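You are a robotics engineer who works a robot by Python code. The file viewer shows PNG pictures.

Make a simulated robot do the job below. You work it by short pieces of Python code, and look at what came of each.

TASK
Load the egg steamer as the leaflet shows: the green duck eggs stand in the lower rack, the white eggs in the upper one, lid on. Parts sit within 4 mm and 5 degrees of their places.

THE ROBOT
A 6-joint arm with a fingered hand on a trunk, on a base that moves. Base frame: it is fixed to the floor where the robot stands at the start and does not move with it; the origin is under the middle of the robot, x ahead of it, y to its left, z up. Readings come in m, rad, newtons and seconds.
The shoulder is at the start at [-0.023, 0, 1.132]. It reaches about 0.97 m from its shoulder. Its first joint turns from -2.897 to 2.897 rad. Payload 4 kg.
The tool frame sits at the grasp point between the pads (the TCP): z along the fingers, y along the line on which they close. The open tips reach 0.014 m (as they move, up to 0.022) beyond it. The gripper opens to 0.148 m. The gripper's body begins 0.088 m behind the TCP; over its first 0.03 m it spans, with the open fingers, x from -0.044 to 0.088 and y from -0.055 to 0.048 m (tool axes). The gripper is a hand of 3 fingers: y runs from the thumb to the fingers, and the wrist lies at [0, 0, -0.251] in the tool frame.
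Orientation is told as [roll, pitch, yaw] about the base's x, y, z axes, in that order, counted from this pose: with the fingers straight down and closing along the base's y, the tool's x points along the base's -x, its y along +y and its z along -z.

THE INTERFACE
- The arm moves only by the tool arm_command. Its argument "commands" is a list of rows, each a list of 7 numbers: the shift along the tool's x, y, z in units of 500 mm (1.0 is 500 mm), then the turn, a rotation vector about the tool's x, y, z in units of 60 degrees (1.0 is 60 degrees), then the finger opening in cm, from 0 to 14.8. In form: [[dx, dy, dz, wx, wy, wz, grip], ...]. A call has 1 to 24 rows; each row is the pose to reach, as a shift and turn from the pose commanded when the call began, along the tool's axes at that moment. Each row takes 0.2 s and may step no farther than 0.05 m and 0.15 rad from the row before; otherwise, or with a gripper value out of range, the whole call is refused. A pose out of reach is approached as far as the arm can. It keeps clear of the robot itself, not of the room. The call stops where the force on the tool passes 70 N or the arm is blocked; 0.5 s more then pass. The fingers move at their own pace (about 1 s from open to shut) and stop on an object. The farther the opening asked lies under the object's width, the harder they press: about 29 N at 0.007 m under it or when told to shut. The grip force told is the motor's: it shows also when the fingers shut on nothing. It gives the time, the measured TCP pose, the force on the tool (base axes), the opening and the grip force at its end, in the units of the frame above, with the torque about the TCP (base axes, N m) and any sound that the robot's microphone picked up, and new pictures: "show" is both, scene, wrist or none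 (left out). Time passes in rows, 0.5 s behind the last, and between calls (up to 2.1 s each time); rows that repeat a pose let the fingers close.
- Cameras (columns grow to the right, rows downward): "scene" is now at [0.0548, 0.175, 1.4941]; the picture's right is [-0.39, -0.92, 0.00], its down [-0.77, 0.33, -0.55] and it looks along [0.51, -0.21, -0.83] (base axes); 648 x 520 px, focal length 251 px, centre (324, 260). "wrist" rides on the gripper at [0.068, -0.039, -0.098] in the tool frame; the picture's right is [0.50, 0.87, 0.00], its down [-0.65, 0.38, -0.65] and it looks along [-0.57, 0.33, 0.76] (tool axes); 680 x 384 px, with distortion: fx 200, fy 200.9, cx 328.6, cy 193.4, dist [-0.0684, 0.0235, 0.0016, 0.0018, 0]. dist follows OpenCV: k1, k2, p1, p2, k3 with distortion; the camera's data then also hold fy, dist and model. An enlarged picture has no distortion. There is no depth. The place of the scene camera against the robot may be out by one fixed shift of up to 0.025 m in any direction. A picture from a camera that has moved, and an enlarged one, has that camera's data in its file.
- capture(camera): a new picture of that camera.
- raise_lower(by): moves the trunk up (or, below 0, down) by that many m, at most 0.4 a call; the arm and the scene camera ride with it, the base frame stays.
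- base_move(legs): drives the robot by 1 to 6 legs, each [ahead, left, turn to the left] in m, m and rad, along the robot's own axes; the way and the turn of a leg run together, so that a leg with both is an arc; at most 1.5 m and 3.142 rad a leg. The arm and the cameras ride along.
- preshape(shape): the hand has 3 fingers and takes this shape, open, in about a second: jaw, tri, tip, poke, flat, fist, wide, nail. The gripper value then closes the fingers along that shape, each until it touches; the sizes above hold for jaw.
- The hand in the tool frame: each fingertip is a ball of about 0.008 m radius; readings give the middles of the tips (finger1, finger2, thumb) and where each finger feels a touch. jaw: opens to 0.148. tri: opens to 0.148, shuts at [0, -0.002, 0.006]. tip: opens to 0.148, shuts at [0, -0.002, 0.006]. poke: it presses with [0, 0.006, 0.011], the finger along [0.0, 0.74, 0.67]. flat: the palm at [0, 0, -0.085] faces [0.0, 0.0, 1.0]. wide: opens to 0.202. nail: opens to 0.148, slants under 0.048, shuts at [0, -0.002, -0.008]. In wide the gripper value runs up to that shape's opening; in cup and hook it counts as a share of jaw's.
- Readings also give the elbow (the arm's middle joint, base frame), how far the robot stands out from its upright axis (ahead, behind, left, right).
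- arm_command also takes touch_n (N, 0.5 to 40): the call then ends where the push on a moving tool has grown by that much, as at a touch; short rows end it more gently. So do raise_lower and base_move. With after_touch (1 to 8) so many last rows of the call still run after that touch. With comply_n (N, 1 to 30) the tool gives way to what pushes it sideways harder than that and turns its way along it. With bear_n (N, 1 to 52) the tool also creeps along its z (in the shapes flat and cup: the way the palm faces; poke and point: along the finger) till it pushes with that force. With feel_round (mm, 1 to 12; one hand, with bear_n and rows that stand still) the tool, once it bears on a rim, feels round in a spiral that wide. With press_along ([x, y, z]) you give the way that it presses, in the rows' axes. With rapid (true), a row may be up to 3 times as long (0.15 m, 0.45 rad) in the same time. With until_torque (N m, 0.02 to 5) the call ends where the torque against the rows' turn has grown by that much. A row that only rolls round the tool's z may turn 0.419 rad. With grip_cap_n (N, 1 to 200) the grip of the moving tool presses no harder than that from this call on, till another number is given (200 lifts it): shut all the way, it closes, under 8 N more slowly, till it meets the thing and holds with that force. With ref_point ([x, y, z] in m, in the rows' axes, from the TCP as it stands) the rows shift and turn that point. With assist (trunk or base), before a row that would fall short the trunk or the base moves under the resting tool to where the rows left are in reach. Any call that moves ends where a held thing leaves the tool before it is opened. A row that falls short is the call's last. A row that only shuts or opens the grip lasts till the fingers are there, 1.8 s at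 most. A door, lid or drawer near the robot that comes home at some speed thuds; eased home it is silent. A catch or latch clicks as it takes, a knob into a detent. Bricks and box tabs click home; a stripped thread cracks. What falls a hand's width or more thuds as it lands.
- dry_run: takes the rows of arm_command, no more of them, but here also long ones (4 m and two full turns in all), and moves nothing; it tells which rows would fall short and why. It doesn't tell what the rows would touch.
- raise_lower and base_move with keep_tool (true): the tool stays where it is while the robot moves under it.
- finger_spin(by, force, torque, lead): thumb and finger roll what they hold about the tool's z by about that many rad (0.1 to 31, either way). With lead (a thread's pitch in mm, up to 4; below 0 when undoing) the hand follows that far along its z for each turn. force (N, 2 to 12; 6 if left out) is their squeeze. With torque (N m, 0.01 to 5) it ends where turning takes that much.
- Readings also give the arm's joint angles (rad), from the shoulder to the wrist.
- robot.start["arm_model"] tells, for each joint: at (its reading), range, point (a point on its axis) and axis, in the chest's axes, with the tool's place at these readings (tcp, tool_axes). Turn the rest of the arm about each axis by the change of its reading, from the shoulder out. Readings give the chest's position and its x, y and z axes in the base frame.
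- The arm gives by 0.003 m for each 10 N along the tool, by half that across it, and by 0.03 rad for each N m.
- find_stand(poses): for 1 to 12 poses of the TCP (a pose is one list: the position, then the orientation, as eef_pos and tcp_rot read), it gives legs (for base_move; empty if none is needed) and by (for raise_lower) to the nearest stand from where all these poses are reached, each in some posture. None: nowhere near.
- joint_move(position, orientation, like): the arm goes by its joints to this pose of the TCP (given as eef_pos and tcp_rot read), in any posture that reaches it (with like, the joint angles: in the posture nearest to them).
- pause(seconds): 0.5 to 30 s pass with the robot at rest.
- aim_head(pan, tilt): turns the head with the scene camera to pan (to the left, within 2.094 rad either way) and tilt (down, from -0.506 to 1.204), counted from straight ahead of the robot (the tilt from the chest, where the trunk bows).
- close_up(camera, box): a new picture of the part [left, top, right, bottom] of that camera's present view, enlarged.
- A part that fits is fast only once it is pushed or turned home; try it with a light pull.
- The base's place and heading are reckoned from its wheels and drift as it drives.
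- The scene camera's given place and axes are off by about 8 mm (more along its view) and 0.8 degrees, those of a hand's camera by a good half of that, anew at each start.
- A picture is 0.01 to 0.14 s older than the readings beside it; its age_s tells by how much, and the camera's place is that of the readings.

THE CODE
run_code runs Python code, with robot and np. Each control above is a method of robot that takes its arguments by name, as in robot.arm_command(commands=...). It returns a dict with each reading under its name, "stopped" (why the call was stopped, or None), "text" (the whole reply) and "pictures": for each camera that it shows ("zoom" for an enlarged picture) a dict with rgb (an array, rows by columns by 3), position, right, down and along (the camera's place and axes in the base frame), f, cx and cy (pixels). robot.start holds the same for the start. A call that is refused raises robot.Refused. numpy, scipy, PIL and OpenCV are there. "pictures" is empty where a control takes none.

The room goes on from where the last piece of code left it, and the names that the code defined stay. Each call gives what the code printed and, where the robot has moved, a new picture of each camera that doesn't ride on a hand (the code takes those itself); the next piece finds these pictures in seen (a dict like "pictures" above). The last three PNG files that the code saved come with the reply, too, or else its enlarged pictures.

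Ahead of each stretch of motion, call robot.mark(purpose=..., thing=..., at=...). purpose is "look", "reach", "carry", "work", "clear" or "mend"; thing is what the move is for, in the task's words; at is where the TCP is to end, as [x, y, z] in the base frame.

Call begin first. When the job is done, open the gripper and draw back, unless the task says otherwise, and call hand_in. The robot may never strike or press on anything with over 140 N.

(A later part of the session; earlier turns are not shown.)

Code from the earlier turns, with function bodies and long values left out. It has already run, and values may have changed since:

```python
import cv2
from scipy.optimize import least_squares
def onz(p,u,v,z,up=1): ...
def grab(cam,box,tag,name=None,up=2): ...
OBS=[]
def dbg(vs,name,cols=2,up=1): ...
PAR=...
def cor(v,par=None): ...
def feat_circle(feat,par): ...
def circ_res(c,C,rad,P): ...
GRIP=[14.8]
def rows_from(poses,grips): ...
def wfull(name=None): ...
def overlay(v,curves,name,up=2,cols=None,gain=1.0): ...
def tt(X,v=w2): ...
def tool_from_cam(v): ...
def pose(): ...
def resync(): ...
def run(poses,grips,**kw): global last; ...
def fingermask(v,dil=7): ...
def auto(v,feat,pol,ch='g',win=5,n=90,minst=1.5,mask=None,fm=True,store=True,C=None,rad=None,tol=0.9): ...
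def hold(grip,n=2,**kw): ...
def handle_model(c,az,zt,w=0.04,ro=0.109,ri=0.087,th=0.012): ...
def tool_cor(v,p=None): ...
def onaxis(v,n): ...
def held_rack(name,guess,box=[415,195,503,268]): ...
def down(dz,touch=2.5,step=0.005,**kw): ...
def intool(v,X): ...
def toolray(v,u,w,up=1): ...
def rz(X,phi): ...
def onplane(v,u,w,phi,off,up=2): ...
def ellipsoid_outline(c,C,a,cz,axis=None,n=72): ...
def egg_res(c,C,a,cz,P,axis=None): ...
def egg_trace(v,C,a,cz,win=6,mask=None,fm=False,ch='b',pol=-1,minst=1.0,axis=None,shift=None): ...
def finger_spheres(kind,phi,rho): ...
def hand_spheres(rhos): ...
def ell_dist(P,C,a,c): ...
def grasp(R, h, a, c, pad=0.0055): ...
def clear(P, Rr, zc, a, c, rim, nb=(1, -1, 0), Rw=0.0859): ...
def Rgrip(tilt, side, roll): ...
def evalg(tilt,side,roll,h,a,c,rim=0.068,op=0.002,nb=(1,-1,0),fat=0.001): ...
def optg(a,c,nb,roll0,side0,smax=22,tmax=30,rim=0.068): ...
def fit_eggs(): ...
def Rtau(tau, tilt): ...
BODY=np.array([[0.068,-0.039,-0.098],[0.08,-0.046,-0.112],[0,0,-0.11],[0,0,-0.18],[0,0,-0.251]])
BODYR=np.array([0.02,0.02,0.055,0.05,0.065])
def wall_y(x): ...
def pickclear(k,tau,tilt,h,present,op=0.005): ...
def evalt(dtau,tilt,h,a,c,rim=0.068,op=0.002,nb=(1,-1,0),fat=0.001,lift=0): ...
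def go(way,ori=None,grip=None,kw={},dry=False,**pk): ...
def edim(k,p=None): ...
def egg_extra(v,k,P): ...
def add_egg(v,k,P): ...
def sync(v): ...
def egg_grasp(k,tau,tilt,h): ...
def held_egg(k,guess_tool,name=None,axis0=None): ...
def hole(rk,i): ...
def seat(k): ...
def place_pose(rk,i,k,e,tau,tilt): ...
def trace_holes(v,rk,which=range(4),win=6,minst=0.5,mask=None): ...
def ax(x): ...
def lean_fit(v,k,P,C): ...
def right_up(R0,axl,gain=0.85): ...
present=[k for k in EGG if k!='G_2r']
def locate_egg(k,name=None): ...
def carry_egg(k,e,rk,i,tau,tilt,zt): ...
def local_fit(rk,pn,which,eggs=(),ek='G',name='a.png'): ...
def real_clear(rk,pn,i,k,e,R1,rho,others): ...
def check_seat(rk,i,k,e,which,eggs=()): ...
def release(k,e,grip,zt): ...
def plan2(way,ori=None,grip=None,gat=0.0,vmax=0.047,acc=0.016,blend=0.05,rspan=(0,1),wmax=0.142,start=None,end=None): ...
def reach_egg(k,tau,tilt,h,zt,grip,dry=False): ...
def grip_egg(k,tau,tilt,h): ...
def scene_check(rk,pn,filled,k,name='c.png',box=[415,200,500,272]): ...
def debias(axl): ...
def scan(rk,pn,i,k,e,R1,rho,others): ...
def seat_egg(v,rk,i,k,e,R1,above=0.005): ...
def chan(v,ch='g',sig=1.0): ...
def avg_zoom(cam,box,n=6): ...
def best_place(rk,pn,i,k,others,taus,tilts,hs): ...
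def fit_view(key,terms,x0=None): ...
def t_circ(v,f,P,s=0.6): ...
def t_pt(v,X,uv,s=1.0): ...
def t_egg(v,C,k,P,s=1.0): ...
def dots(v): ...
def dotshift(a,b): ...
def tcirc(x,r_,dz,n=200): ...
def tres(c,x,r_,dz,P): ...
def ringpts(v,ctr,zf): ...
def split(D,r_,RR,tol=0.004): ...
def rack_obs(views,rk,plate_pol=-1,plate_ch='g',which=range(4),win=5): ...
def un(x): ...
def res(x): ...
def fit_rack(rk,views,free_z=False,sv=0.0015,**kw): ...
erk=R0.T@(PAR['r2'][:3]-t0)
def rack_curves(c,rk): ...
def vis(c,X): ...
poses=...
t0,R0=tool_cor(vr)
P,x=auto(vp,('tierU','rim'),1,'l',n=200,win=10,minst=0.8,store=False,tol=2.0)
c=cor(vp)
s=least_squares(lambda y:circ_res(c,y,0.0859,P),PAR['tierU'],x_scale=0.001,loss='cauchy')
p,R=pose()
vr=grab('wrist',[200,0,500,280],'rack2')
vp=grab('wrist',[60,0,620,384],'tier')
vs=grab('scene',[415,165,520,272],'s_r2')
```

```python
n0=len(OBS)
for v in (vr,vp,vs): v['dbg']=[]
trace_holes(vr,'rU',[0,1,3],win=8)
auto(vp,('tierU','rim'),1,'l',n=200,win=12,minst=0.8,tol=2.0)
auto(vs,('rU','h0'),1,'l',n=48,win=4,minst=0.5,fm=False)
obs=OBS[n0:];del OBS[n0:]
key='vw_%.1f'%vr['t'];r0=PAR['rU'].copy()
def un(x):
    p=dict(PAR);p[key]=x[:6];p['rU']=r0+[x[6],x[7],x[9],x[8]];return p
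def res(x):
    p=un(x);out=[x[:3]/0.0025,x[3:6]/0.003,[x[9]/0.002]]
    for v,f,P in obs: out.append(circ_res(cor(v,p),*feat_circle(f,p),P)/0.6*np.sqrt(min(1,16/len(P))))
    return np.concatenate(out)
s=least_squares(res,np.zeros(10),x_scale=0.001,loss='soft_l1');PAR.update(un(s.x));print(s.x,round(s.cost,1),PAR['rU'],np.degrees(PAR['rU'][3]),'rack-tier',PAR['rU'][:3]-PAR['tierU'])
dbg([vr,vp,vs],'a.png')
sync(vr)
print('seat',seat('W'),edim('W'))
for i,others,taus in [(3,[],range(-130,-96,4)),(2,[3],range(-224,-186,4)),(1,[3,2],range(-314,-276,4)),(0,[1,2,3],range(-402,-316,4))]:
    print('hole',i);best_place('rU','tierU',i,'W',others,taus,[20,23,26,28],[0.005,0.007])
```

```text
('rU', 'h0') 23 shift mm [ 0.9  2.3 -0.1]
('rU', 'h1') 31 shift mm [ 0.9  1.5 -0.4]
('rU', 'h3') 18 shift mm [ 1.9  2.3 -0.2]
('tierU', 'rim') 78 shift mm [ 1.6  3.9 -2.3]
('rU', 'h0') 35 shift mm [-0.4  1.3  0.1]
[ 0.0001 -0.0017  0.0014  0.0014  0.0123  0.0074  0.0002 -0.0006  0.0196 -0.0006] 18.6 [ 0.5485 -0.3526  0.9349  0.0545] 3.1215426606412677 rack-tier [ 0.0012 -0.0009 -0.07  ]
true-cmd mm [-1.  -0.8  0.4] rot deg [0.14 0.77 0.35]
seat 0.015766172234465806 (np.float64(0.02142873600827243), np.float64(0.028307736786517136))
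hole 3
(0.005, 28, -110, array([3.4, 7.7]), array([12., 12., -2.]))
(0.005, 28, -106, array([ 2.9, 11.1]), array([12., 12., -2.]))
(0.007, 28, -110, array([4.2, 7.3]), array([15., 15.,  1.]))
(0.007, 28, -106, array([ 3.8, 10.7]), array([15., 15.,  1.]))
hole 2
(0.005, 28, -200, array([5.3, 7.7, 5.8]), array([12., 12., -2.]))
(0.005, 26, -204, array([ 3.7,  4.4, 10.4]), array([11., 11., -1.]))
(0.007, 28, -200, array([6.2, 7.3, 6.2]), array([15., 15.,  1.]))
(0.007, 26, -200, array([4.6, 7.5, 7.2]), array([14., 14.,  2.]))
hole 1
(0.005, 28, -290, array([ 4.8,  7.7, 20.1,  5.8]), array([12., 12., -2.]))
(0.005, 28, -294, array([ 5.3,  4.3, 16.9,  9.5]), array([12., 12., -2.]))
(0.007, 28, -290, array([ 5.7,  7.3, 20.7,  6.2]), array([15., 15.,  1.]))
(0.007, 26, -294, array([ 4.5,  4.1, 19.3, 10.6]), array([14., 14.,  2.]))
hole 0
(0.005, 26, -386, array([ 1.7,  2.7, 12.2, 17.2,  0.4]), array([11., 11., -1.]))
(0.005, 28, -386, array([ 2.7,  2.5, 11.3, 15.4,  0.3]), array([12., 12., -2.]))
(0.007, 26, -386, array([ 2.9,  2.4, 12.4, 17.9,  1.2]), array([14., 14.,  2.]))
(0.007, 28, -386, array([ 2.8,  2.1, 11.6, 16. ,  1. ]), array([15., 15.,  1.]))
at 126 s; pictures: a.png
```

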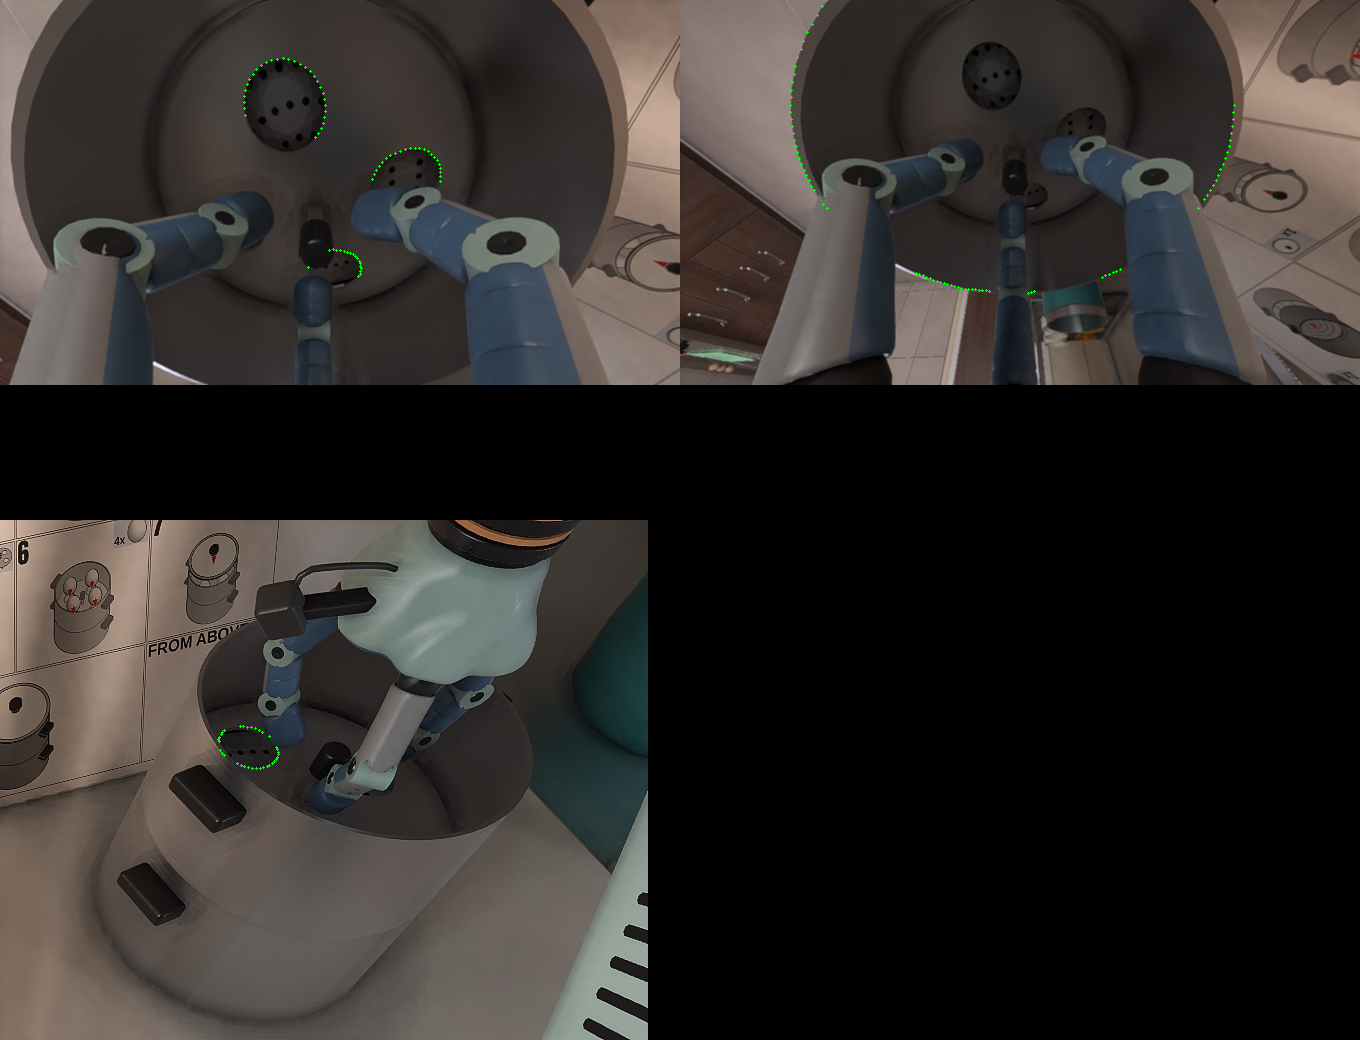

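```python
PAR['rU'][3]=np.radians(2.6)
def tab(i,others,taus,tilts,h,dr=0.002):
    for tl in tilts:
        best=[]
        for tau in taus:
            R=Rtau(tau,tl);t,rho,sl=grasp(R,h,*edim('W'));cl=real_clear('rU','tierU',i,'W',-R.T@t,R,rho+dr,others);best.append((cl.min(),tau,cl,np.round(sl)))
        best.sort(key=lambda b:-b[0]);print(' h',h,'tilt',tl,best[0][1:],best[1][1:3])
for i,a in [(0,-360),(1,-270),(2,-180)]:
    others=[j for j in range(4) if j!=i]
    for sg in (-1,1):
        print('hole',i,'side',sg)
        for h in (0.007,0.009): tab(i,others,[a+2+sg*d for d in range(22,38)],[20,23,26],h)
print('first at h0');tab(0,[],range(-390,-370),[26,28],0.006);tab(0,[],range(-345,-320),[26,28],0.006)
```

```text
hole 0 side -1
 h 0.007 tilt 20 (-392, array([-2.1, -1.5, 19.2, 20.4,  5.2]), array([13., 13.,  3.])) (-391, array([-2.3, -0.7, 18.4, 21. ,  4.6]))
 h 0.007 tilt 23 (-389, array([ 0.3,  0.6, 15.8, 19.2,  3. ]), array([14., 14.,  2.])) (-388, array([ 0.1,  1.5, 14.9, 19.8,  2.4]))
 h 0.007 tilt 26 (-387, array([ 2.5,  1.9, 12.8, 17.6,  1.5]), array([14., 14.,  2.])) (-388, array([ 1.8,  1.1, 13.7, 16.9,  2.1]))
 h 0.009 tilt 20 (-391, array([-1.1, -1. , 18.6, 22. ,  5.5]), array([16., 16.,  6.])) (-390, array([-1.3, -0.2, 17.8, 22.5,  4.8]))
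 h 0.009 tilt 23 (-387, array([ 1.3,  1.9, 14.3, 21.3,  2.6]), array([17., 17.,  6.])) (-386, array([ 1.2,  2.8, 13.5, 22. ,  2. ]))
 h 0.009 tilt 26 (-386, array([ 3.5,  2.4, 12.1, 19. ,  1.7]), array([17., 17.,  5.])) (-387, array([ 2.7,  1.5, 13. , 18.4,  2.4]))
hole 0 side 1
 h 0.007 tilt 20 (-324, array([-1.9, -0.5,  4.4, 21.1, 18.3]), array([13., 13.,  3.])) (-325, array([-2.1,  0.4,  3.8, 21.6, 17.4]))
 h 0.007 tilt 23 (-327, array([ 0.4,  1.6,  2.2, 19.9, 14.7]), array([14., 14.,  2.])) (-328, array([ 0.3,  2.5,  1.6, 20.6, 13.9]))
 h 0.007 tilt 26 (-328, array([ 1.1,  2.1,  1.3, 17.7, 12.6]), array([14., 14.,  2.])) (-329, array([ 1.9,  3. ,  0.7, 18.4, 11.7]))
 h 0.009 tilt 20 (-325, array([-1. ,  0. ,  4.7, 22.6, 17.7]), array([16., 16.,  6.])) (-326, array([-1.2,  0.9,  4.1, 23.2, 16.9]))
 h 0.009 tilt 23 (-329, array([ 1.4,  2.9,  1.9, 22.1, 13.3]), array([17., 17.,  6.])) (-330, array([ 1.3,  3.8,  1.3, 22.8, 12.5]))
 h 0.009 tilt 26 (-329, array([ 2. ,  2.6,  1.6, 19.2, 12. ]), array([17., 17.,  5.])) (-328, array([ 1.2,  1.7,  2.2, 18.5, 12.8]))
hole 1 side -1
 h 0.007 tilt 20 (-300, array([-0.5,  0.2,  3.9, 17.6, 21.5]), array([13., 13.,  3.])) (-299, array([-0.7,  1.1,  3.3, 16.8, 22.1]))
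 h 0.007 tilt 23 (-297, array([ 1.8,  2.3,  1.7, 14. , 20.4]), array([14., 14.,  2.])) (-298, array([ 2. ,  1.5,  2.4, 14.9, 19.8]))
 h 0.007 tilt 26 (-297, array([ 3.7,  1.9,  1.5, 12.8, 17.6]), array([14., 14.,  2.])) (-298, array([ 2.9,  1.1,  2.1, 13.7, 16.9]))
 h 0.009 tilt 20 (-299, array([ 0.3,  0.7,  4.2, 17. , 23.1]), array([16., 16.,  6.])) (-298, array([ 0.2,  1.6,  3.6, 16.2, 23.7]))
 h 0.009 tilt 23 (-296, array([ 3. ,  2.8,  2. , 13.5, 22. ]), array([17., 17.,  6.])) (-297, array([ 3.1,  1.9,  2.6, 14.3, 21.3]))
 h 0.009 tilt 26 (-296, array([ 4.6,  2.4,  1.7, 12.1, 19. ]), array([17., 17.,  5.])) (-297, array([ 3.8,  1.5,  2.4, 13. , 18.4]))
hole 1 side 1
 h 0.007 tilt 20 (-235, array([-0.2,  0.4, 17.4,  3.8, 21.6]), array([13., 13.,  3.])) (-236, array([-0.3,  1.2, 16.6,  3.1, 22.2]))
 h 0.007 tilt 23 (-238, array([ 1.9,  2.5, 13.9,  1.6, 20.6]), array([14., 14.,  2.])) (-237, array([ 1.2,  1.6, 14.7,  2.2, 19.9]))
 h 0.007 tilt 26 (-238, array([ 1.7,  2.1, 12.6,  1.3, 17.7]), array([14., 14.,  2.])) (-237, array([ 1. ,  1.3, 13.5,  2. , 17.1]))
 h 0.009 tilt 20 (-236, array([ 0.7,  0.9, 16.9,  4.1, 23.2]), array([16., 16.,  6.])) (-237, array([ 0.6,  1.7, 16.1,  3.4, 23.8]))
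 h 0.009 tilt 23 (-238, array([ 2. ,  2.1, 14.1,  2.5, 21.5]), array([17., 17.,  6.])) (-239, array([ 2.8,  2.9, 13.3,  1.9, 22.1]))
 h 0.009 tilt 26 (-238, array([ 1.9,  1.7, 12.8,  2.2, 18.5]), array([17., 17.,  5.])) (-239, array([ 2.6,  2.6, 12. ,  1.6, 19.2]))
hole 2 side -1
 h 0.007 tilt 20 (-209, array([-0. ,  1.1, 22.1,  3.3, 16.8]), array([13., 13.,  3.])) (-210, array([ 0. ,  0.2, 21.5,  3.9, 17.6]))
 h 0.007 tilt 23 (-207, array([ 2.1,  2.3, 20.4,  1.7, 14. ]), array([14., 14.,  2.])) (-208, array([ 1.3,  1.5, 19.8,  2.4, 14.9]))
 h 0.007 tilt 26 (-207, array([ 1.9,  1.9, 17.6,  1.5, 12.8]), array([14., 14.,  2.])) (-208, array([ 1.2,  1.1, 16.9,  2.1, 13.7]))
 h 0.009 tilt 20 (-208, array([ 0.8,  1.6, 23.7,  3.6, 16.2]), array([16., 16.,  6.])) (-207, array([ 0.7,  2.4, 24.3,  2.9, 15.4]))
 h 0.009 tilt 23 (-206, array([ 3. ,  2.8, 22. ,  2. , 13.5]), array([17., 17.,  6.])) (-207, array([ 2.2,  1.9, 21.3,  2.6, 14.3]))
 h 0.009 tilt 26 (-206, array([ 2.8,  2.4, 19. ,  1.7, 12.1]), array([17., 17.,  5.])) (-207, array([ 2. ,  1.5, 18.4,  2.4, 13. ]))
hole 2 side 1
 h 0.007 tilt 20 (-145, array([-0.3,  0.4, 21.6, 17.4,  3.8]), array([13., 13.,  3.])) (-146, array([-0.5,  1.2, 22.2, 16.6,  3.1]))
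 h 0.007 tilt 23 (-148, array([ 2.1,  2.5, 20.6, 13.9,  1.6]), array([14., 14.,  2.])) (-147, array([ 2.2,  1.6, 19.9, 14.7,  2.2]))
 h 0.007 tilt 26 (-148, array([ 3.7,  2.1, 17.7, 12.6,  1.3]), array([14., 14.,  2.])) (-147, array([ 2.9,  1.3, 17.1, 13.5,  2. ]))
 h 0.009 tilt 20 (-146, array([ 0.6,  0.9, 23.2, 16.9,  4.1]), array([16., 16.,  6.])) (-147, array([ 0.4,  1.7, 23.8, 16.1,  3.4]))
 h 0.009 tilt 23 (-148, array([ 3.3,  2.1, 21.5, 14.1,  2.5]), array([17., 17.,  6.])) (-149, array([ 3.2,  2.9, 22.1, 13.3,  1.9]))
 h 0.009 tilt 26 (-148, array([ 3.8,  1.7, 18.5, 12.8,  2.2]), array([17., 17.,  5.])) (-149, array([ 4.6,  2.6, 19.2, 12. ,  1.6]))
first at h0
 h 0.006 tilt 26 (-386, array([2.2, 3. ]), array([13., 13.,  0.])) (-387, array([2.3, 2.1]))
 h 0.006 tilt 28 (-384, array([3.7, 4.5]), array([13., 13., -0.])) (-385, array([3.9, 3.6]))
 h 0.006 tilt 26 (-330, array([2.3, 4. ]), array([13., 13.,  0.])) (-331, array([2.2, 4.9]))
 h 0.006 tilt 28 (-332, array([3.8, 5.5]), array([13., 13., -0.])) (-333, array([3.7, 6.4]))
at 126 s; pictures: none, as the robot has not moved
```

```python
print(present)
def pk(k,taus,tilt,h,pres):
    print(k,[(t,)+tuple(np.round(np.array(pickclear(k,t,tilt,h,pres)[:2])*1000)) for t in taus])
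pk('W_4l',range(-310,-269,8),28,0.006,present)
pk('W_nl',range(-310,-269,8),28,0.006,present)
pk('W_nr',range(-220,-149,10),28,0.006,['W_nr','W_3r','W_nl'])
pk('W_nr',range(-220,-149,10),28,0.006,['W_nr','W_3r','W_4l'])
pk('W_3r',range(-240,-179,10),28,0.006,['W_3r','W_nl'])
pk('W_nl',range(-310,-269,8),25,0.007,['W_nl'])
pk('W_4l',range(-310,-269,8),25,0.007,['W_4l'])
reach_egg('W_4l',-286,28,0.006,1.07,5.0,dry=True)
```

```text
['W_nr', 'W_nl', 'W_3r', 'W_4l']
W_4l [(-310, np.float64(35.0), np.float64(46.0)), (-302, np.float64(27.0), np.float64(44.0)), (-294, np.float64(19.0), np.float64(43.0)), (-286, np.float64(14.0), np.float64(42.0)), (-278, np.float64(11.0), np.float64(41.0)), (-270, np.float64(12.0), np.float64(42.0))]
W_nl [(-310, np.float64(-3.0), np.float64(47.0)), (-302, np.float64(3.0), np.float64(45.0)), (-294, np.float64(11.0), np.float64(43.0)), (-286, np.float64(18.0), np.float64(42.0)), (-278, np.float64(24.0), np.float64(42.0)), (-270, np.float64(21.0), np.float64(42.0))]
W_nr [(-220, np.float64(34.0), np.float64(75.0)), (-210, np.float64(29.0), np.float64(65.0)), (-200, np.float64(24.0), np.float64(58.0)), (-190, np.float64(17.0), np.float64(53.0)), (-180, np.float64(9.0), np.float64(51.0)), (-170, np.float64(1.0), np.float64(51.0)), (-160, np.float64(-5.0), np.float64(34.0)), (-150, np.float64(-9.0), np.float64(16.0))]
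W_nr [(-220, np.float64(50.0), np.float64(75.0)), (-210, np.float64(55.0), np.float64(65.0)), (-200, np.float64(63.0), np.float64(58.0)), (-190, np.float64(73.0), np.float64(53.0)), (-180, np.float64(71.0), np.float64(51.0)), (-170, np.float64(62.0), np.float64(51.0)), (-160, np.float64(54.0), np.float64(34.0)), (-150, np.float64(50.0), np.float64(16.0))]
W_3r [(-240, np.float64(109.0), np.float64(98.0)), (-230, np.float64(107.0), np.float64(86.0)), (-220, np.float64(106.0), np.float64(75.0)), (-210, np.float64(106.0), np.float64(65.0)), (-200, np.float64(107.0), np.float64(58.0)), (-190, np.float64(108.0), np.float64(53.0)), (-180, np.float64(111.0), np.float64(51.0))]
W_nl [(-310, np.float64(1000.0), np.float64(44.0)), (-302, np.float64(1000.0), np.float64(41.0)), (-294, np.float64(1000.0), np.float64(40.0)), (-286, np.float64(1000.0), np.float64(39.0)), (-278, np.float64(1000.0), np.float64(38.0)), (-270, np.float64(1000.0), np.float64(38.0))]
W_4l [(-310, np.float64(1000.0), np.float64(44.0)), (-302, np.float64(1000.0), np.float64(41.0)), (-294, np.float64(1000.0), np.float64(40.0)), (-286, np.float64(1000.0), np.float64(38.0)), (-278, np.float64(1000.0), np.float64(38.0)), (-270, np.float64(1000.0), np.float64(38.0))]
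pick clearance (np.float64(0.014095516080135626), np.float64(0.04187435446277566))
22 every row is in reach
fingertips at the last pose, as now bent (base frame): [[0.806, 0.356, 0.902], [0.76, 0.369, 0.903], [0.793, 0.398, 0.923]]
at 126 s; pictures: scene
```

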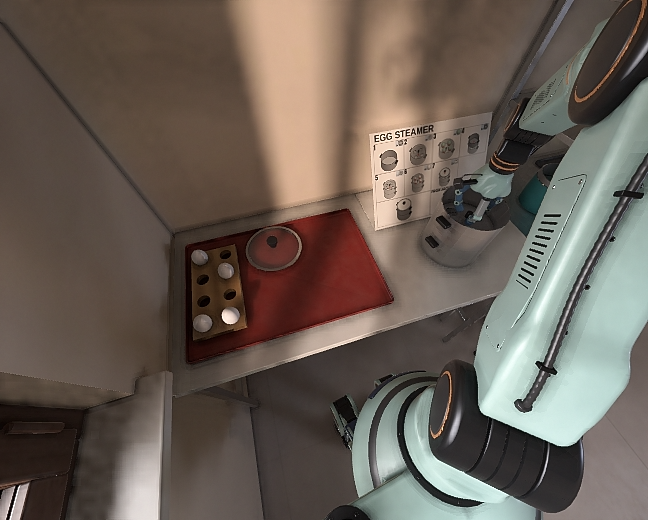

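```python
vb=grab('scene',[160,170,380,280],'s_back','s1.png');vb['t']=1.9
sc=seen['scene'];sc=dict(sc);sc['cam']='scene';sc['t']=1.9
c=cor(sc)
for u,v in [(178,232),(230,220),(290,207),(352,193)]: print(onz(c,u,v,0.82))
for tau in (-302,-294,-286):
    g,R,rho=egg_grasp('W_4l',tau,26,0.007);A=g+BODY@R.T;print(tau,(A[:,0]+BODYR).max(),A[np.argmax(A[:,0]+BODYR)])
```

```text
[0.9616 0.4669 0.82  ]
[0.9468 0.2899 0.82  ]
[0.9243 0.0712 0.82  ]
[ 0.9019 -0.1748  0.82  ]
-302 0.872633427395015 [0.8526 0.3489 0.9893]
-294 0.8792976632746473 [0.8593 0.358  0.9893]
-286 0.8846309552562679 [0.8646 0.3679 0.9893]
at 126 s; pictures: s1.png
```

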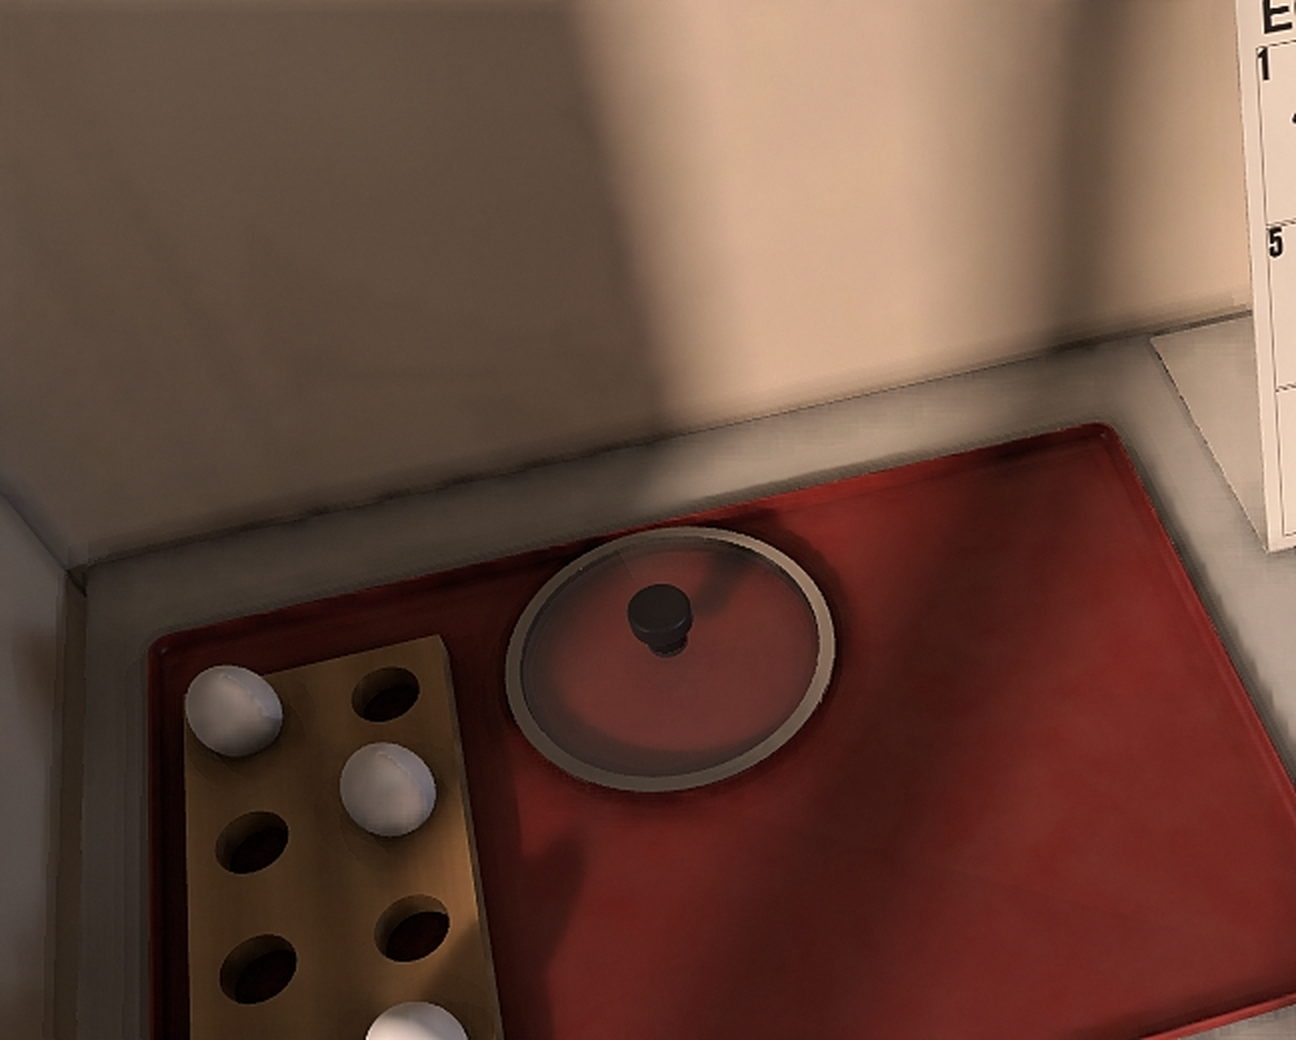

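```python
k='W_nl'
reach_egg(k,-286,28,0.006,1.07,5.0,dry=True)
r=reach_egg(k,-286,28,0.006,1.07,5.0)
ok=locate_egg(k,'a.png');print(ok)
```

```text
pick clearance (np.float64(0.017523285749349873), np.float64(0.04206102755041131))
22 every row is in reach
fingertips at the last pose, as now bent (base frame): [[0.591, 0.378, 0.902], [0.545, 0.391, 0.903], [0.579, 0.42, 0.923]]
pick clearance (np.float64(0.017523285749349873), np.float64(0.04206102755041131))
{'t': 130.5, 'stopped': None, 'eef_pos': [0.5716, 0.3947, 0.9121], 'tcp_rot': [-0.482, -0.004, 2.86], 'force': [0.1, -0.5, -1.2], 'torque': [-0.03, 0.01, 0.0], 'opening': 0.0511, 'gripper_force': 0.1, 'fingertips': [[0.029, 0.0161, 0.0069], [-0.0274, 0.0157, 0.0064], [0.0009, -0.0327, 0.0047]]}
['joint angles: [-0.604, 0.499, 0.0, 2.03, 1.065, 0.271, 1.435]', "joints allow a turn about the tool's z of: [1.571, -4.363]", 'chest position: [0.1421, 0.0303, 1.1346]']
cmd [0.568  0.3939 0.916 ] cam-tcp [0.5737 0.3944 0.9128] [-27.6789  -0.0672 163.9232]
W_nl 72 seen - model mm [ 2.9 -0.8  0.3] rms 0.21
True
at 130 s; pictures: scene, a.png
```

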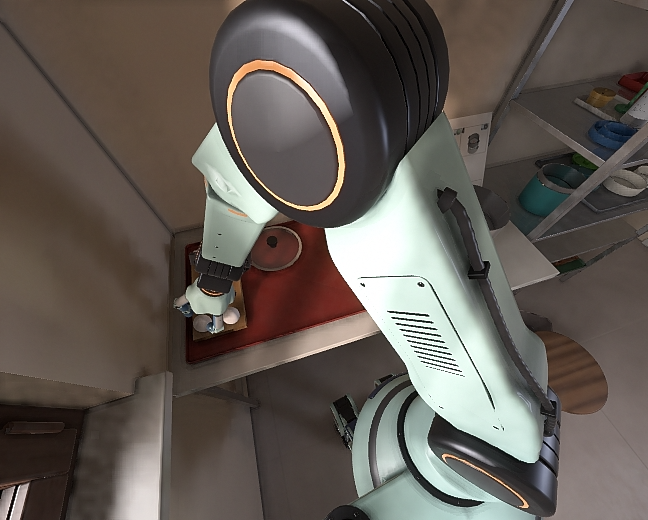

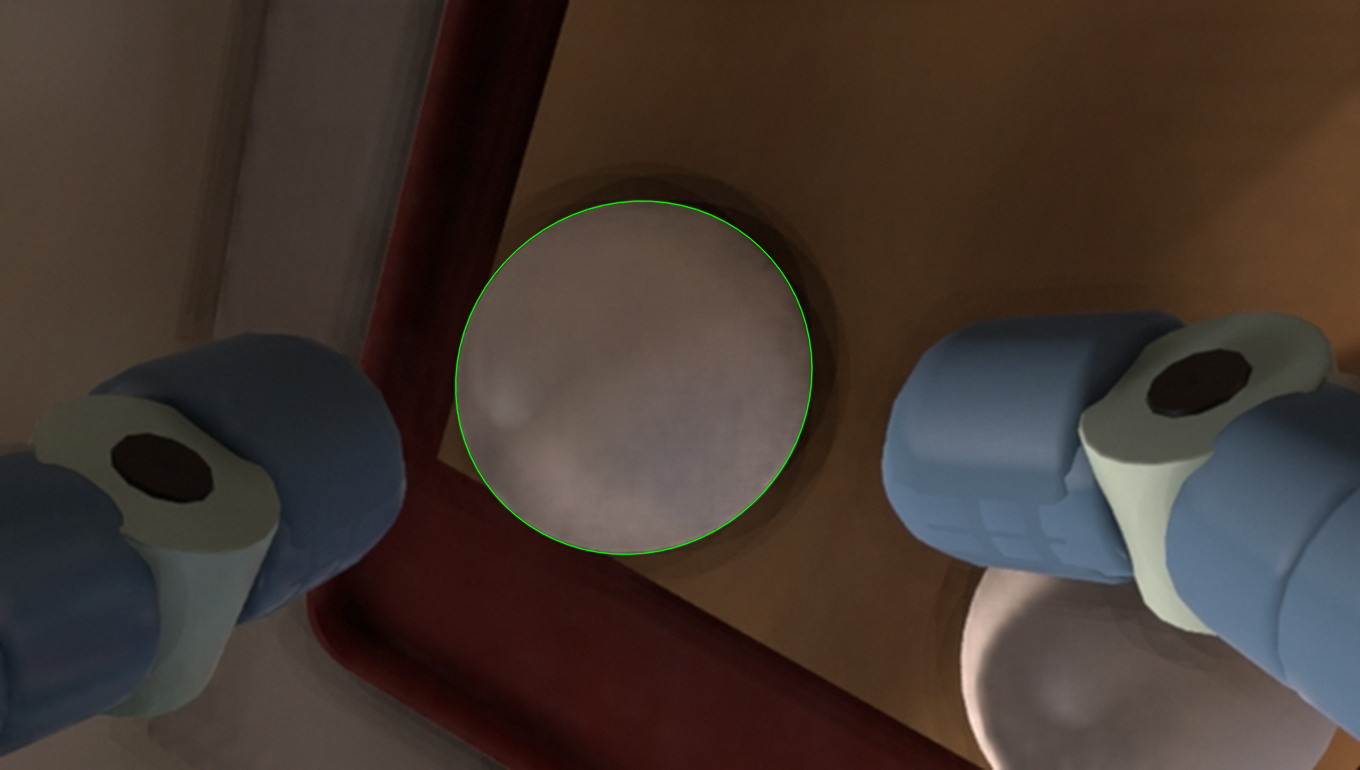

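```python
e=grip_egg(k,-286,28,0.006);print(e,present)
```

```text
{'t': 131.8, 'stopped': None, 'eef_pos': [0.5753, 0.4175, 0.868], 'tcp_rot': [-0.485, -0.006, 2.862], 'force': [-0.5, -0.9, 0.1], 'torque': [0.01, -0.02, 0.03], 'opening': 0.0511, 'gripper_force': 0.2, 'fingertips': [[0.029, 0.0161, 0.0069], [-0.0274, 0.0157, 0.0064], [0.0009, -0.0327, 0.0047]]}
['joint angles: [-0.634, 0.628, 0.0, 1.962, 1.293, 0.232, 1.223]', "joints allow a turn about the tool's z of: [1.745, -4.189]", 'chest position: [0.1421, 0.0302, 1.1346]']
cmd [0.5752 0.4187 0.8674] cam-tcp [0.5766 0.4194 0.8681] [-27.8228  -0.1333 163.8866]
n 71 egg in tool [-0.0003  0.0018  0.012 ] lean deg [-0.7972  0.4265] sd [0.0001 0.0001 0.0002 0.0116 0.0099] rms 0.3554771871143881
want [-0.      0.0016  0.011 ]
{'t': 133.3, 'stopped': None, 'eef_pos': [0.5755, 0.4174, 0.8682], 'tcp_rot': [-0.485, -0.004, 2.862], 'force': [0.1, 0.4, -0.2], 'torque': [0.01, 0.01, 0.0], 'opening': 0.0393, 'gripper_force': 7.3, 'fingertips': [[0.023, 0.0126, 0.0054], [-0.0243, 0.0123, 0.0052], [-0.0002, -0.0275, 0.0059]]}
['mean force: [-0.03, -0.19, 0.25]', 'touch: [[0.0168, 0.0111, 0.0056], [-0.0184, 0.0105, 0.0064], [0.0002, -0.0212, 0.0056]]', 'joint angles: [-0.632, 0.628, 0.0, 1.962, 1.295, 0.232, 1.222]', "joints allow a turn about the tool's z of: [1.745, -4.189]", 'chest position: [0.1421, 0.0302, 1.1346]']
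cmd [0.5752 0.4187 0.8674] cam-tcp [0.5768 0.4193 0.8683] [-27.8464  -0.1124 163.8691]
n 60 egg in tool [-0.0005  0.0018  0.0121] lean deg [-0.9339  1.6912] sd [0.0001 0.0001 0.0002 0.0126 0.0113] rms 0.34357580629553663
None ['W_nr', 'W_nl', 'W_3r', 'W_4l']
at 133 s; pictures: scene, b.png
```

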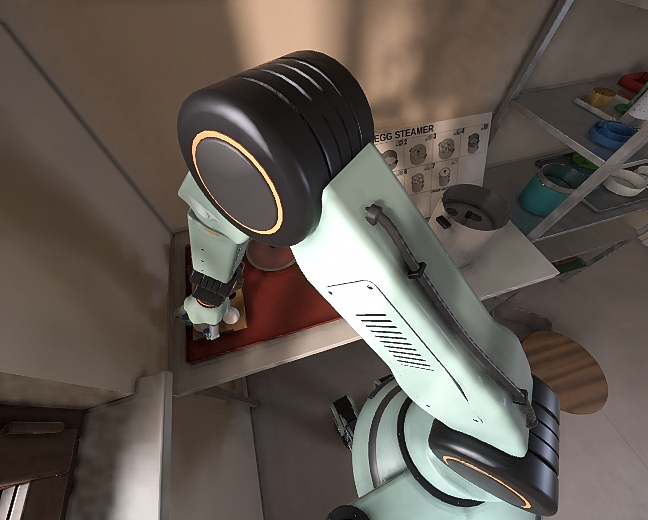

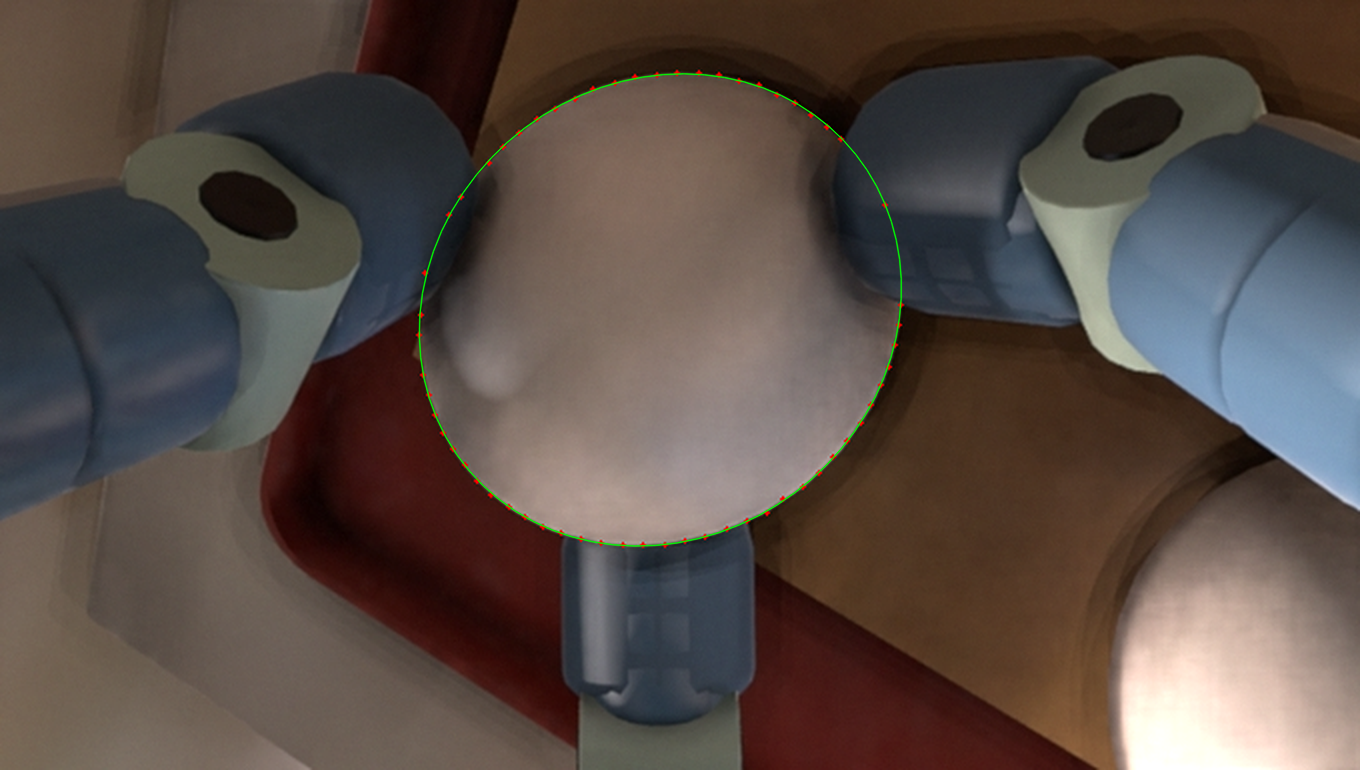

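```python
e=np.array([-0.0005,0.0018,0.0121]);present.remove(k)
t,R=place_pose('rU',0,k,e,-332,28);p,_=pose();zt=1.085
way=[[p[0],p[1],0.99],[t[0]+(p[0]-t[0])*0.27,t[1]+0.2,zt],[t[0],t[1],zt],t+[0,0,0.06],t]
poses,grips,_=plan2(way,(-332,28),None,rspan=(0.04,0.8),blend=0.055,acc=0.011)
dr=robot.dry_run(commands=rows_from(poses[::2]+[poses[-1]],grips[::2]+[grips[-1]]))['text'];print(dr,t)
if dr.startswith('every row'):
    out=carry_egg(k,e,'rU',0,-332,28,zt);print(out)
    wfull('w1.png')
```

```text
every row is in reach
fingertips at the last pose, as now bent (base frame): [[0.595, -0.378, 0.954], [0.573, -0.337, 0.955], [0.616, -0.341, 0.973]] [ 0.5941 -0.3527  0.9622]
{'t': 134.5, 'stopped': None, 'eef_pos': [0.5764, 0.4185, 0.8943], 'tcp_rot': [-0.485, -0.004, 2.862], 'force': [0.2, 0.3, -0.7], 'torque': [0.0, 0.01, 0.02], 'opening': 0.039, 'gripper_force': 7.0, 'fingertips': [[0.023, 0.0126, 0.0054], [-0.0241, 0.0135, 0.0066], [-0.0002, -0.0275, 0.0059]]}
['touch: [[0.0171, 0.011, 0.0063], [-0.0186, 0.0122, 0.0065], [0.0003, -0.0204, 0.0053]]', 'joint angles: [-0.637, 0.572, 0.0, 1.967, 1.098, 0.248, 1.429]', "joints allow a turn about the tool's z of: [1.571, -4.363]", 'chest position: [0.1421, 0.0302, 1.1346]']
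cmd [0.5752 0.4187 0.8924] cam-tcp [0.5759 0.4182 0.8925] [-27.773   -0.0836 163.8691]
n 62 egg in tool [-0.0004  0.002   0.0122] lean deg [-1.2792  1.6257] sd [0.0001 0.0001 0.0002 0.0122 0.0113] rms 0.3406545896082816
{'t': 139.5, 'stopped': None, 'eef_pos': [0.5928, -0.352, 1.025], 'tcp_rot': [-0.483, -0.001, 2.059], 'force': [0.0, 0.7, -1.6], 'torque': [-0.03, -0.01, 0.02], 'opening': 0.0395, 'gripper_force': 7.0, 'fingertips': [[0.023, 0.0126, 0.0054], [-0.0241, 0.0135, 0.0066], [0.0002, -0.0271, 0.0049]]}
['touch: [[0.0184, 0.0123, 0.0067], [-0.0179, 0.0125, 0.0074], [-0.0001, -0.0198, 0.0064]]', 'joint angles: [0.97, 0.518, 0.0, 1.611, 0.71, 1.005, 1.279]', "joints allow a turn about the tool's z of: [1.745, -4.189]", 'chest position: [0.1422, 0.0301, 1.1346]']
cmd [ 0.5941 -0.3527  1.0222] cam-tcp [ 0.5929 -0.3519  1.0246] [-27.7936   0.0709 117.9098]
n 51 egg in tool [-0.0001  0.0022  0.013 ] lean deg [-1.9652  0.5937] sd [0.     0.0001 0.0002 0.0114 0.0144] rms 0.2748619716568774
(array([-0.0001,  0.0022,  0.013 ]), array([-0.024 , -0.4435, -0.896 ]))
at 140 s; pictures: scene, w1.png
```

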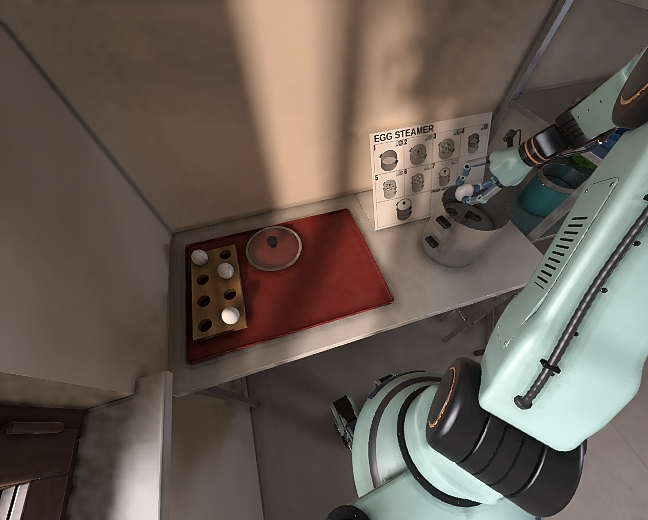

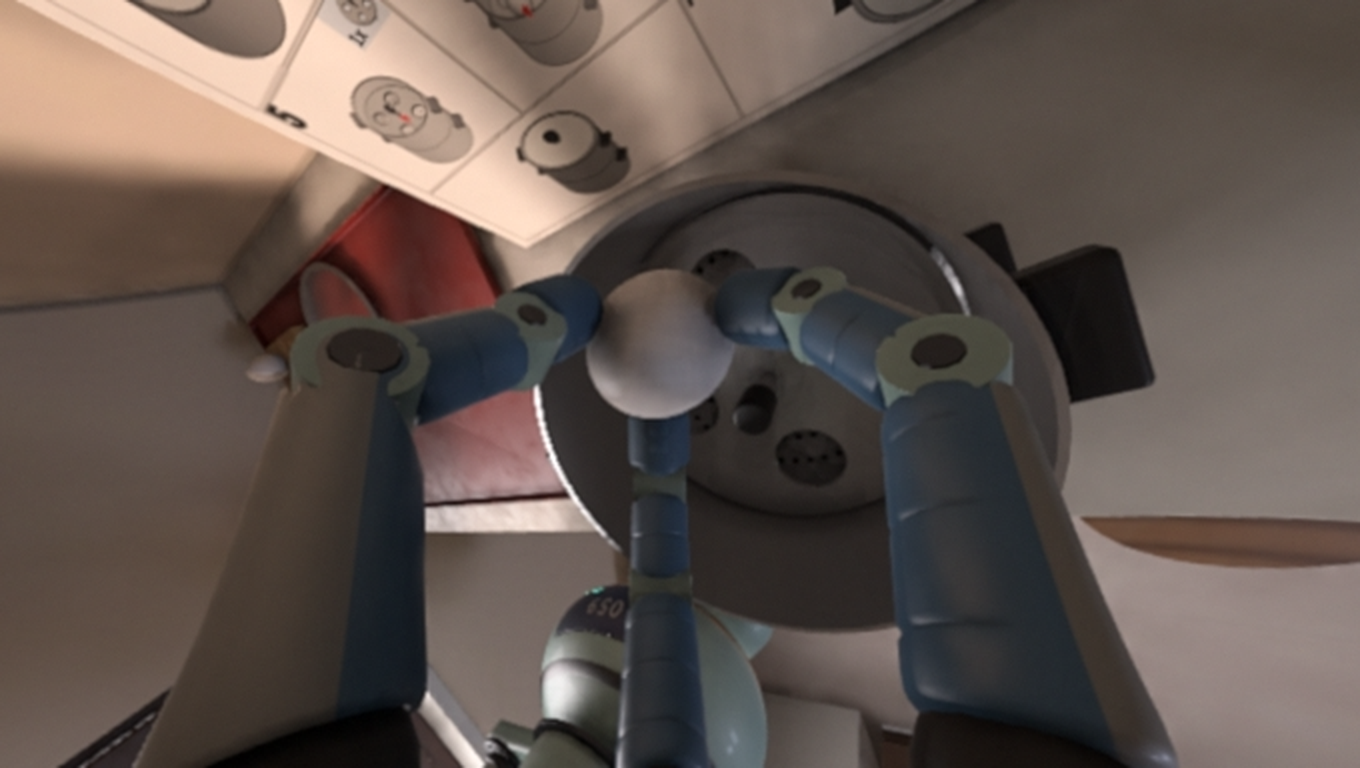

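```python
e,axl=out
v=local_fit('rU','tierU',[0,1,2])
t0,R0=tool_cor(v);print('egg-hole',(t0+R0@e-hole('rU',0)-[0,0,seat(k)])*1000)
print('lean',np.degrees((R0@debias(axl))[:2]))
sx=grab('scene',[430,165,500,235],'pot');sx['t']=1.9;c=cor(sx)
overlay(sx,[ellipsoid_outline(c,t0+R0@e,*edim(k))]+rack_curves(c,'rU')[:4],'c.png',gain=1.6)
```

```text
('rU', 'h0') 16 shift mm [0.2 1.5 0. ]
('rU', 'h1') 10 shift mm [ 0.4  1.3 -0.1]
('rU', 'h2') 30 shift mm [ 0.6  1.3 -0.2]
('tierU', 'rim') 84 shift mm [ 2.5 -1.3 -1.5]
view [-0.0015 -0.0004  0.0014  0.0041 -0.0009  0.0001] rack moved [-0.0012  0.0022  0.0013] cost 17.9 rack-pot mm [-0.   1.4] angle 2.6733093379578174
egg-hole [-1.2106 -1.7907 63.0823]
lean [-1.7183 -0.8408]
at 140 s; pictures: a.png, c.png
```

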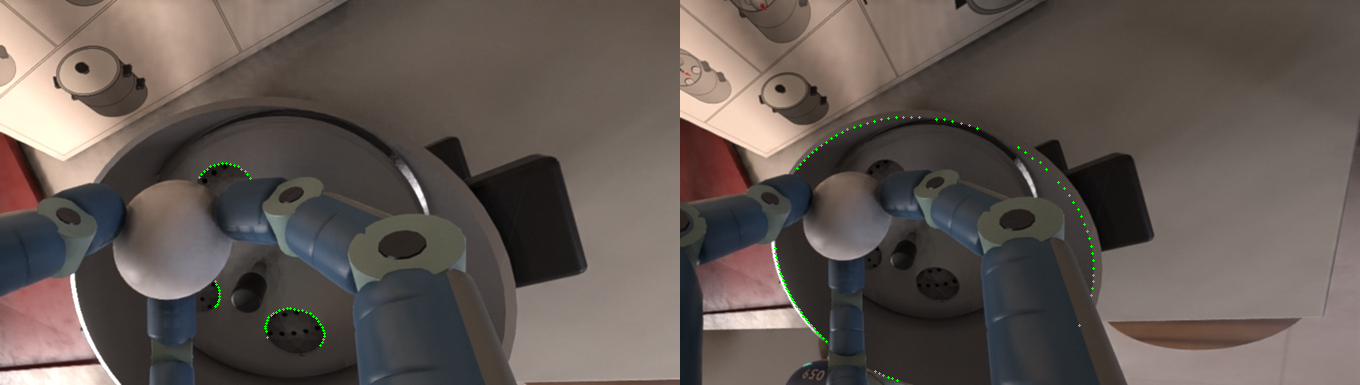

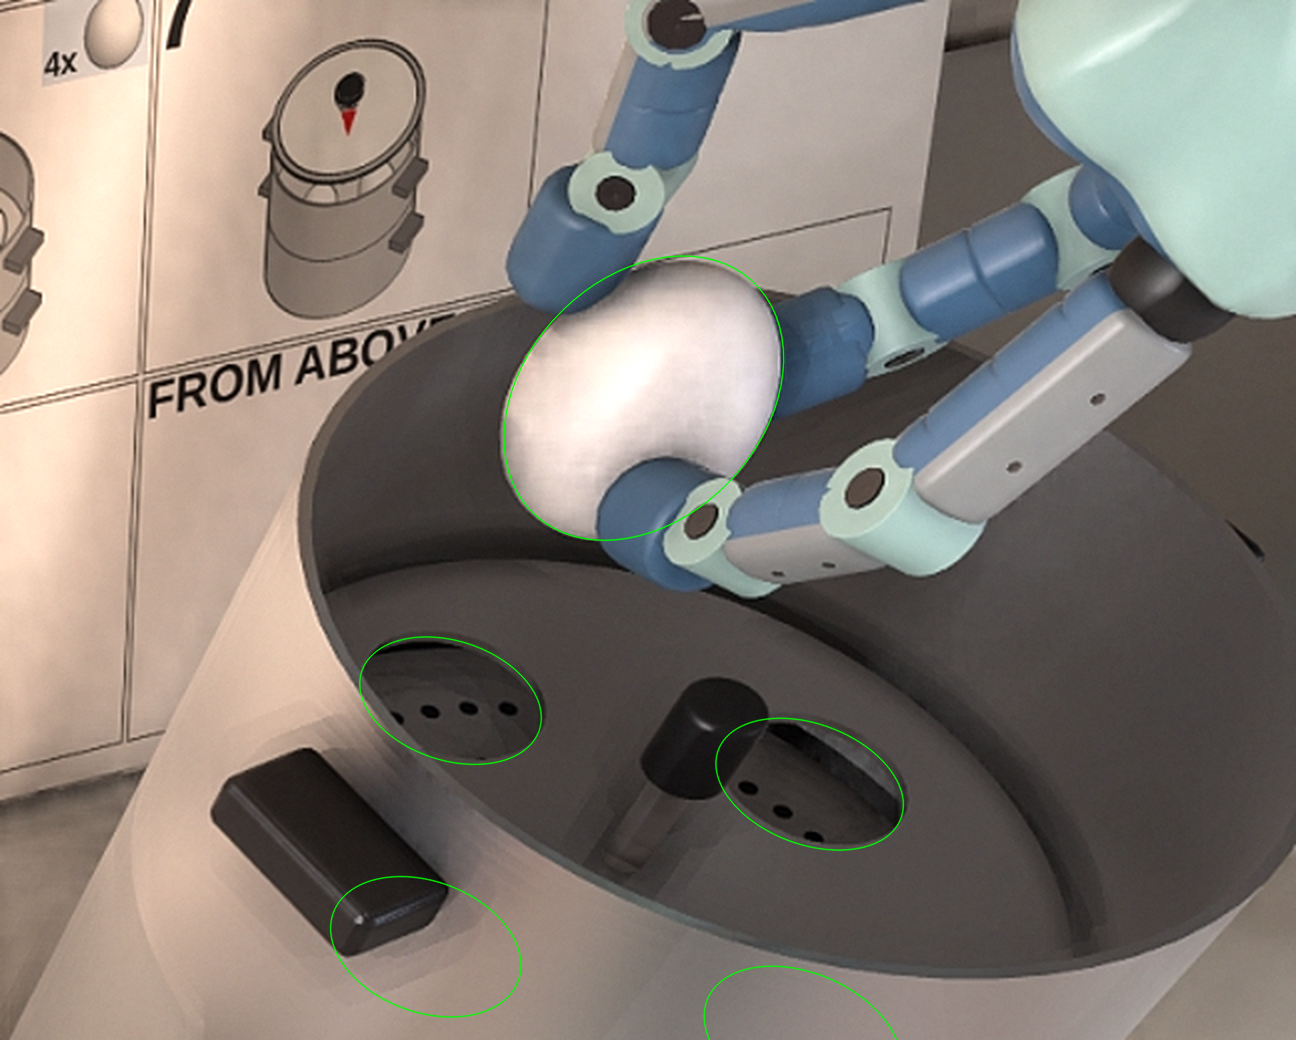

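```python
PAR['rU'][1]=-0.3510
def lean2(k,e,sx,name=None,win=8,w=None):
    e1,axl,w,Pw=held_egg(k,e)
    t0,R0=tool_cor(w);C=t0+R0@e1;a,cz=edim(k)
    Ps=egg_trace(sx,C,a,cz,win=win,fm=True,pol=-1,ch='r',minst=2)
    def ax(x): v=np.array([x[3],x[4],1.]);return v/np.linalg.norm(v)
    cw,cs=cor(w),cor(sx)
    def res(x): return np.r_[egg_res(cw,x[:3],a,cz,Pw,ax(x))/0.5,egg_res(cs,x[:3]+x[5:8],a,cz,Ps,ax(x))/0.5,x[5:8]/0.002]
    s=least_squares(res,np.r_[C,0,0,0,0,0],x_scale=[0.001]*3+[0.03]*2+[0.001]*3,loss='cauchy')
    sd=np.sqrt(np.diag(np.linalg.inv(s.jac.T@s.jac)))
    print('two-view lean',np.round(np.degrees(s.x[3:5]),1),'sd',np.round(np.degrees(sd[3:5]),1),'scene-wrist mm',np.round(s.x[5:8]*1000,1),len(Ps),len(Pw))
    if name:
        a_=sx['rgb'].copy()
        for u,v_ in Ps: cv2.circle(a_,(int(u),int(v_)),1,(255,0,0),-1)
        overlay({'rgb':a_},[ellipsoid_outline(cs,s.x[:3]+s.x[5:8],a,cz,ax(s.x))],name)
    return e1,R0.T@ax(s.x)
e,axl=lean2(k,e,sx,'c.png')
R1=right_up(R0,axl,0.7)
print(real_clear('rU','tierU',0,k,e,R1,0.0295,[]))
scan('rU','tierU',0,k,e,R1,0.0295,[])
```

```text
n 52 egg in tool [-0.0001  0.0022  0.0129] lean deg [-1.926  -0.0327] sd [0.0001 0.0001 0.0002 0.0119 0.014 ] rms 0.2986929400104997
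two-view lean [-2.4  0.4] sd [0.4 0.5] scene-wrist mm [ 0.4 -0.3 -0.7] 38 52
[3.2 5.5]
-10 [ 2.4 14. ]; -8 [ 2.5 12.3]; -6 [ 2.6 10.6]; -4 [2.8 8.9]; -2 [3.  7.2]; 0 [3.2 5.5]; 2 [3.5 3.8]; 4 [2.1 2.1]; 6 [0.5 0.4]; 8 [-1.  -1.3]; 10 [-2.5 -3. ]; 
best (np.float64(3.5), 2)
at 140 s; pictures: c.png
```

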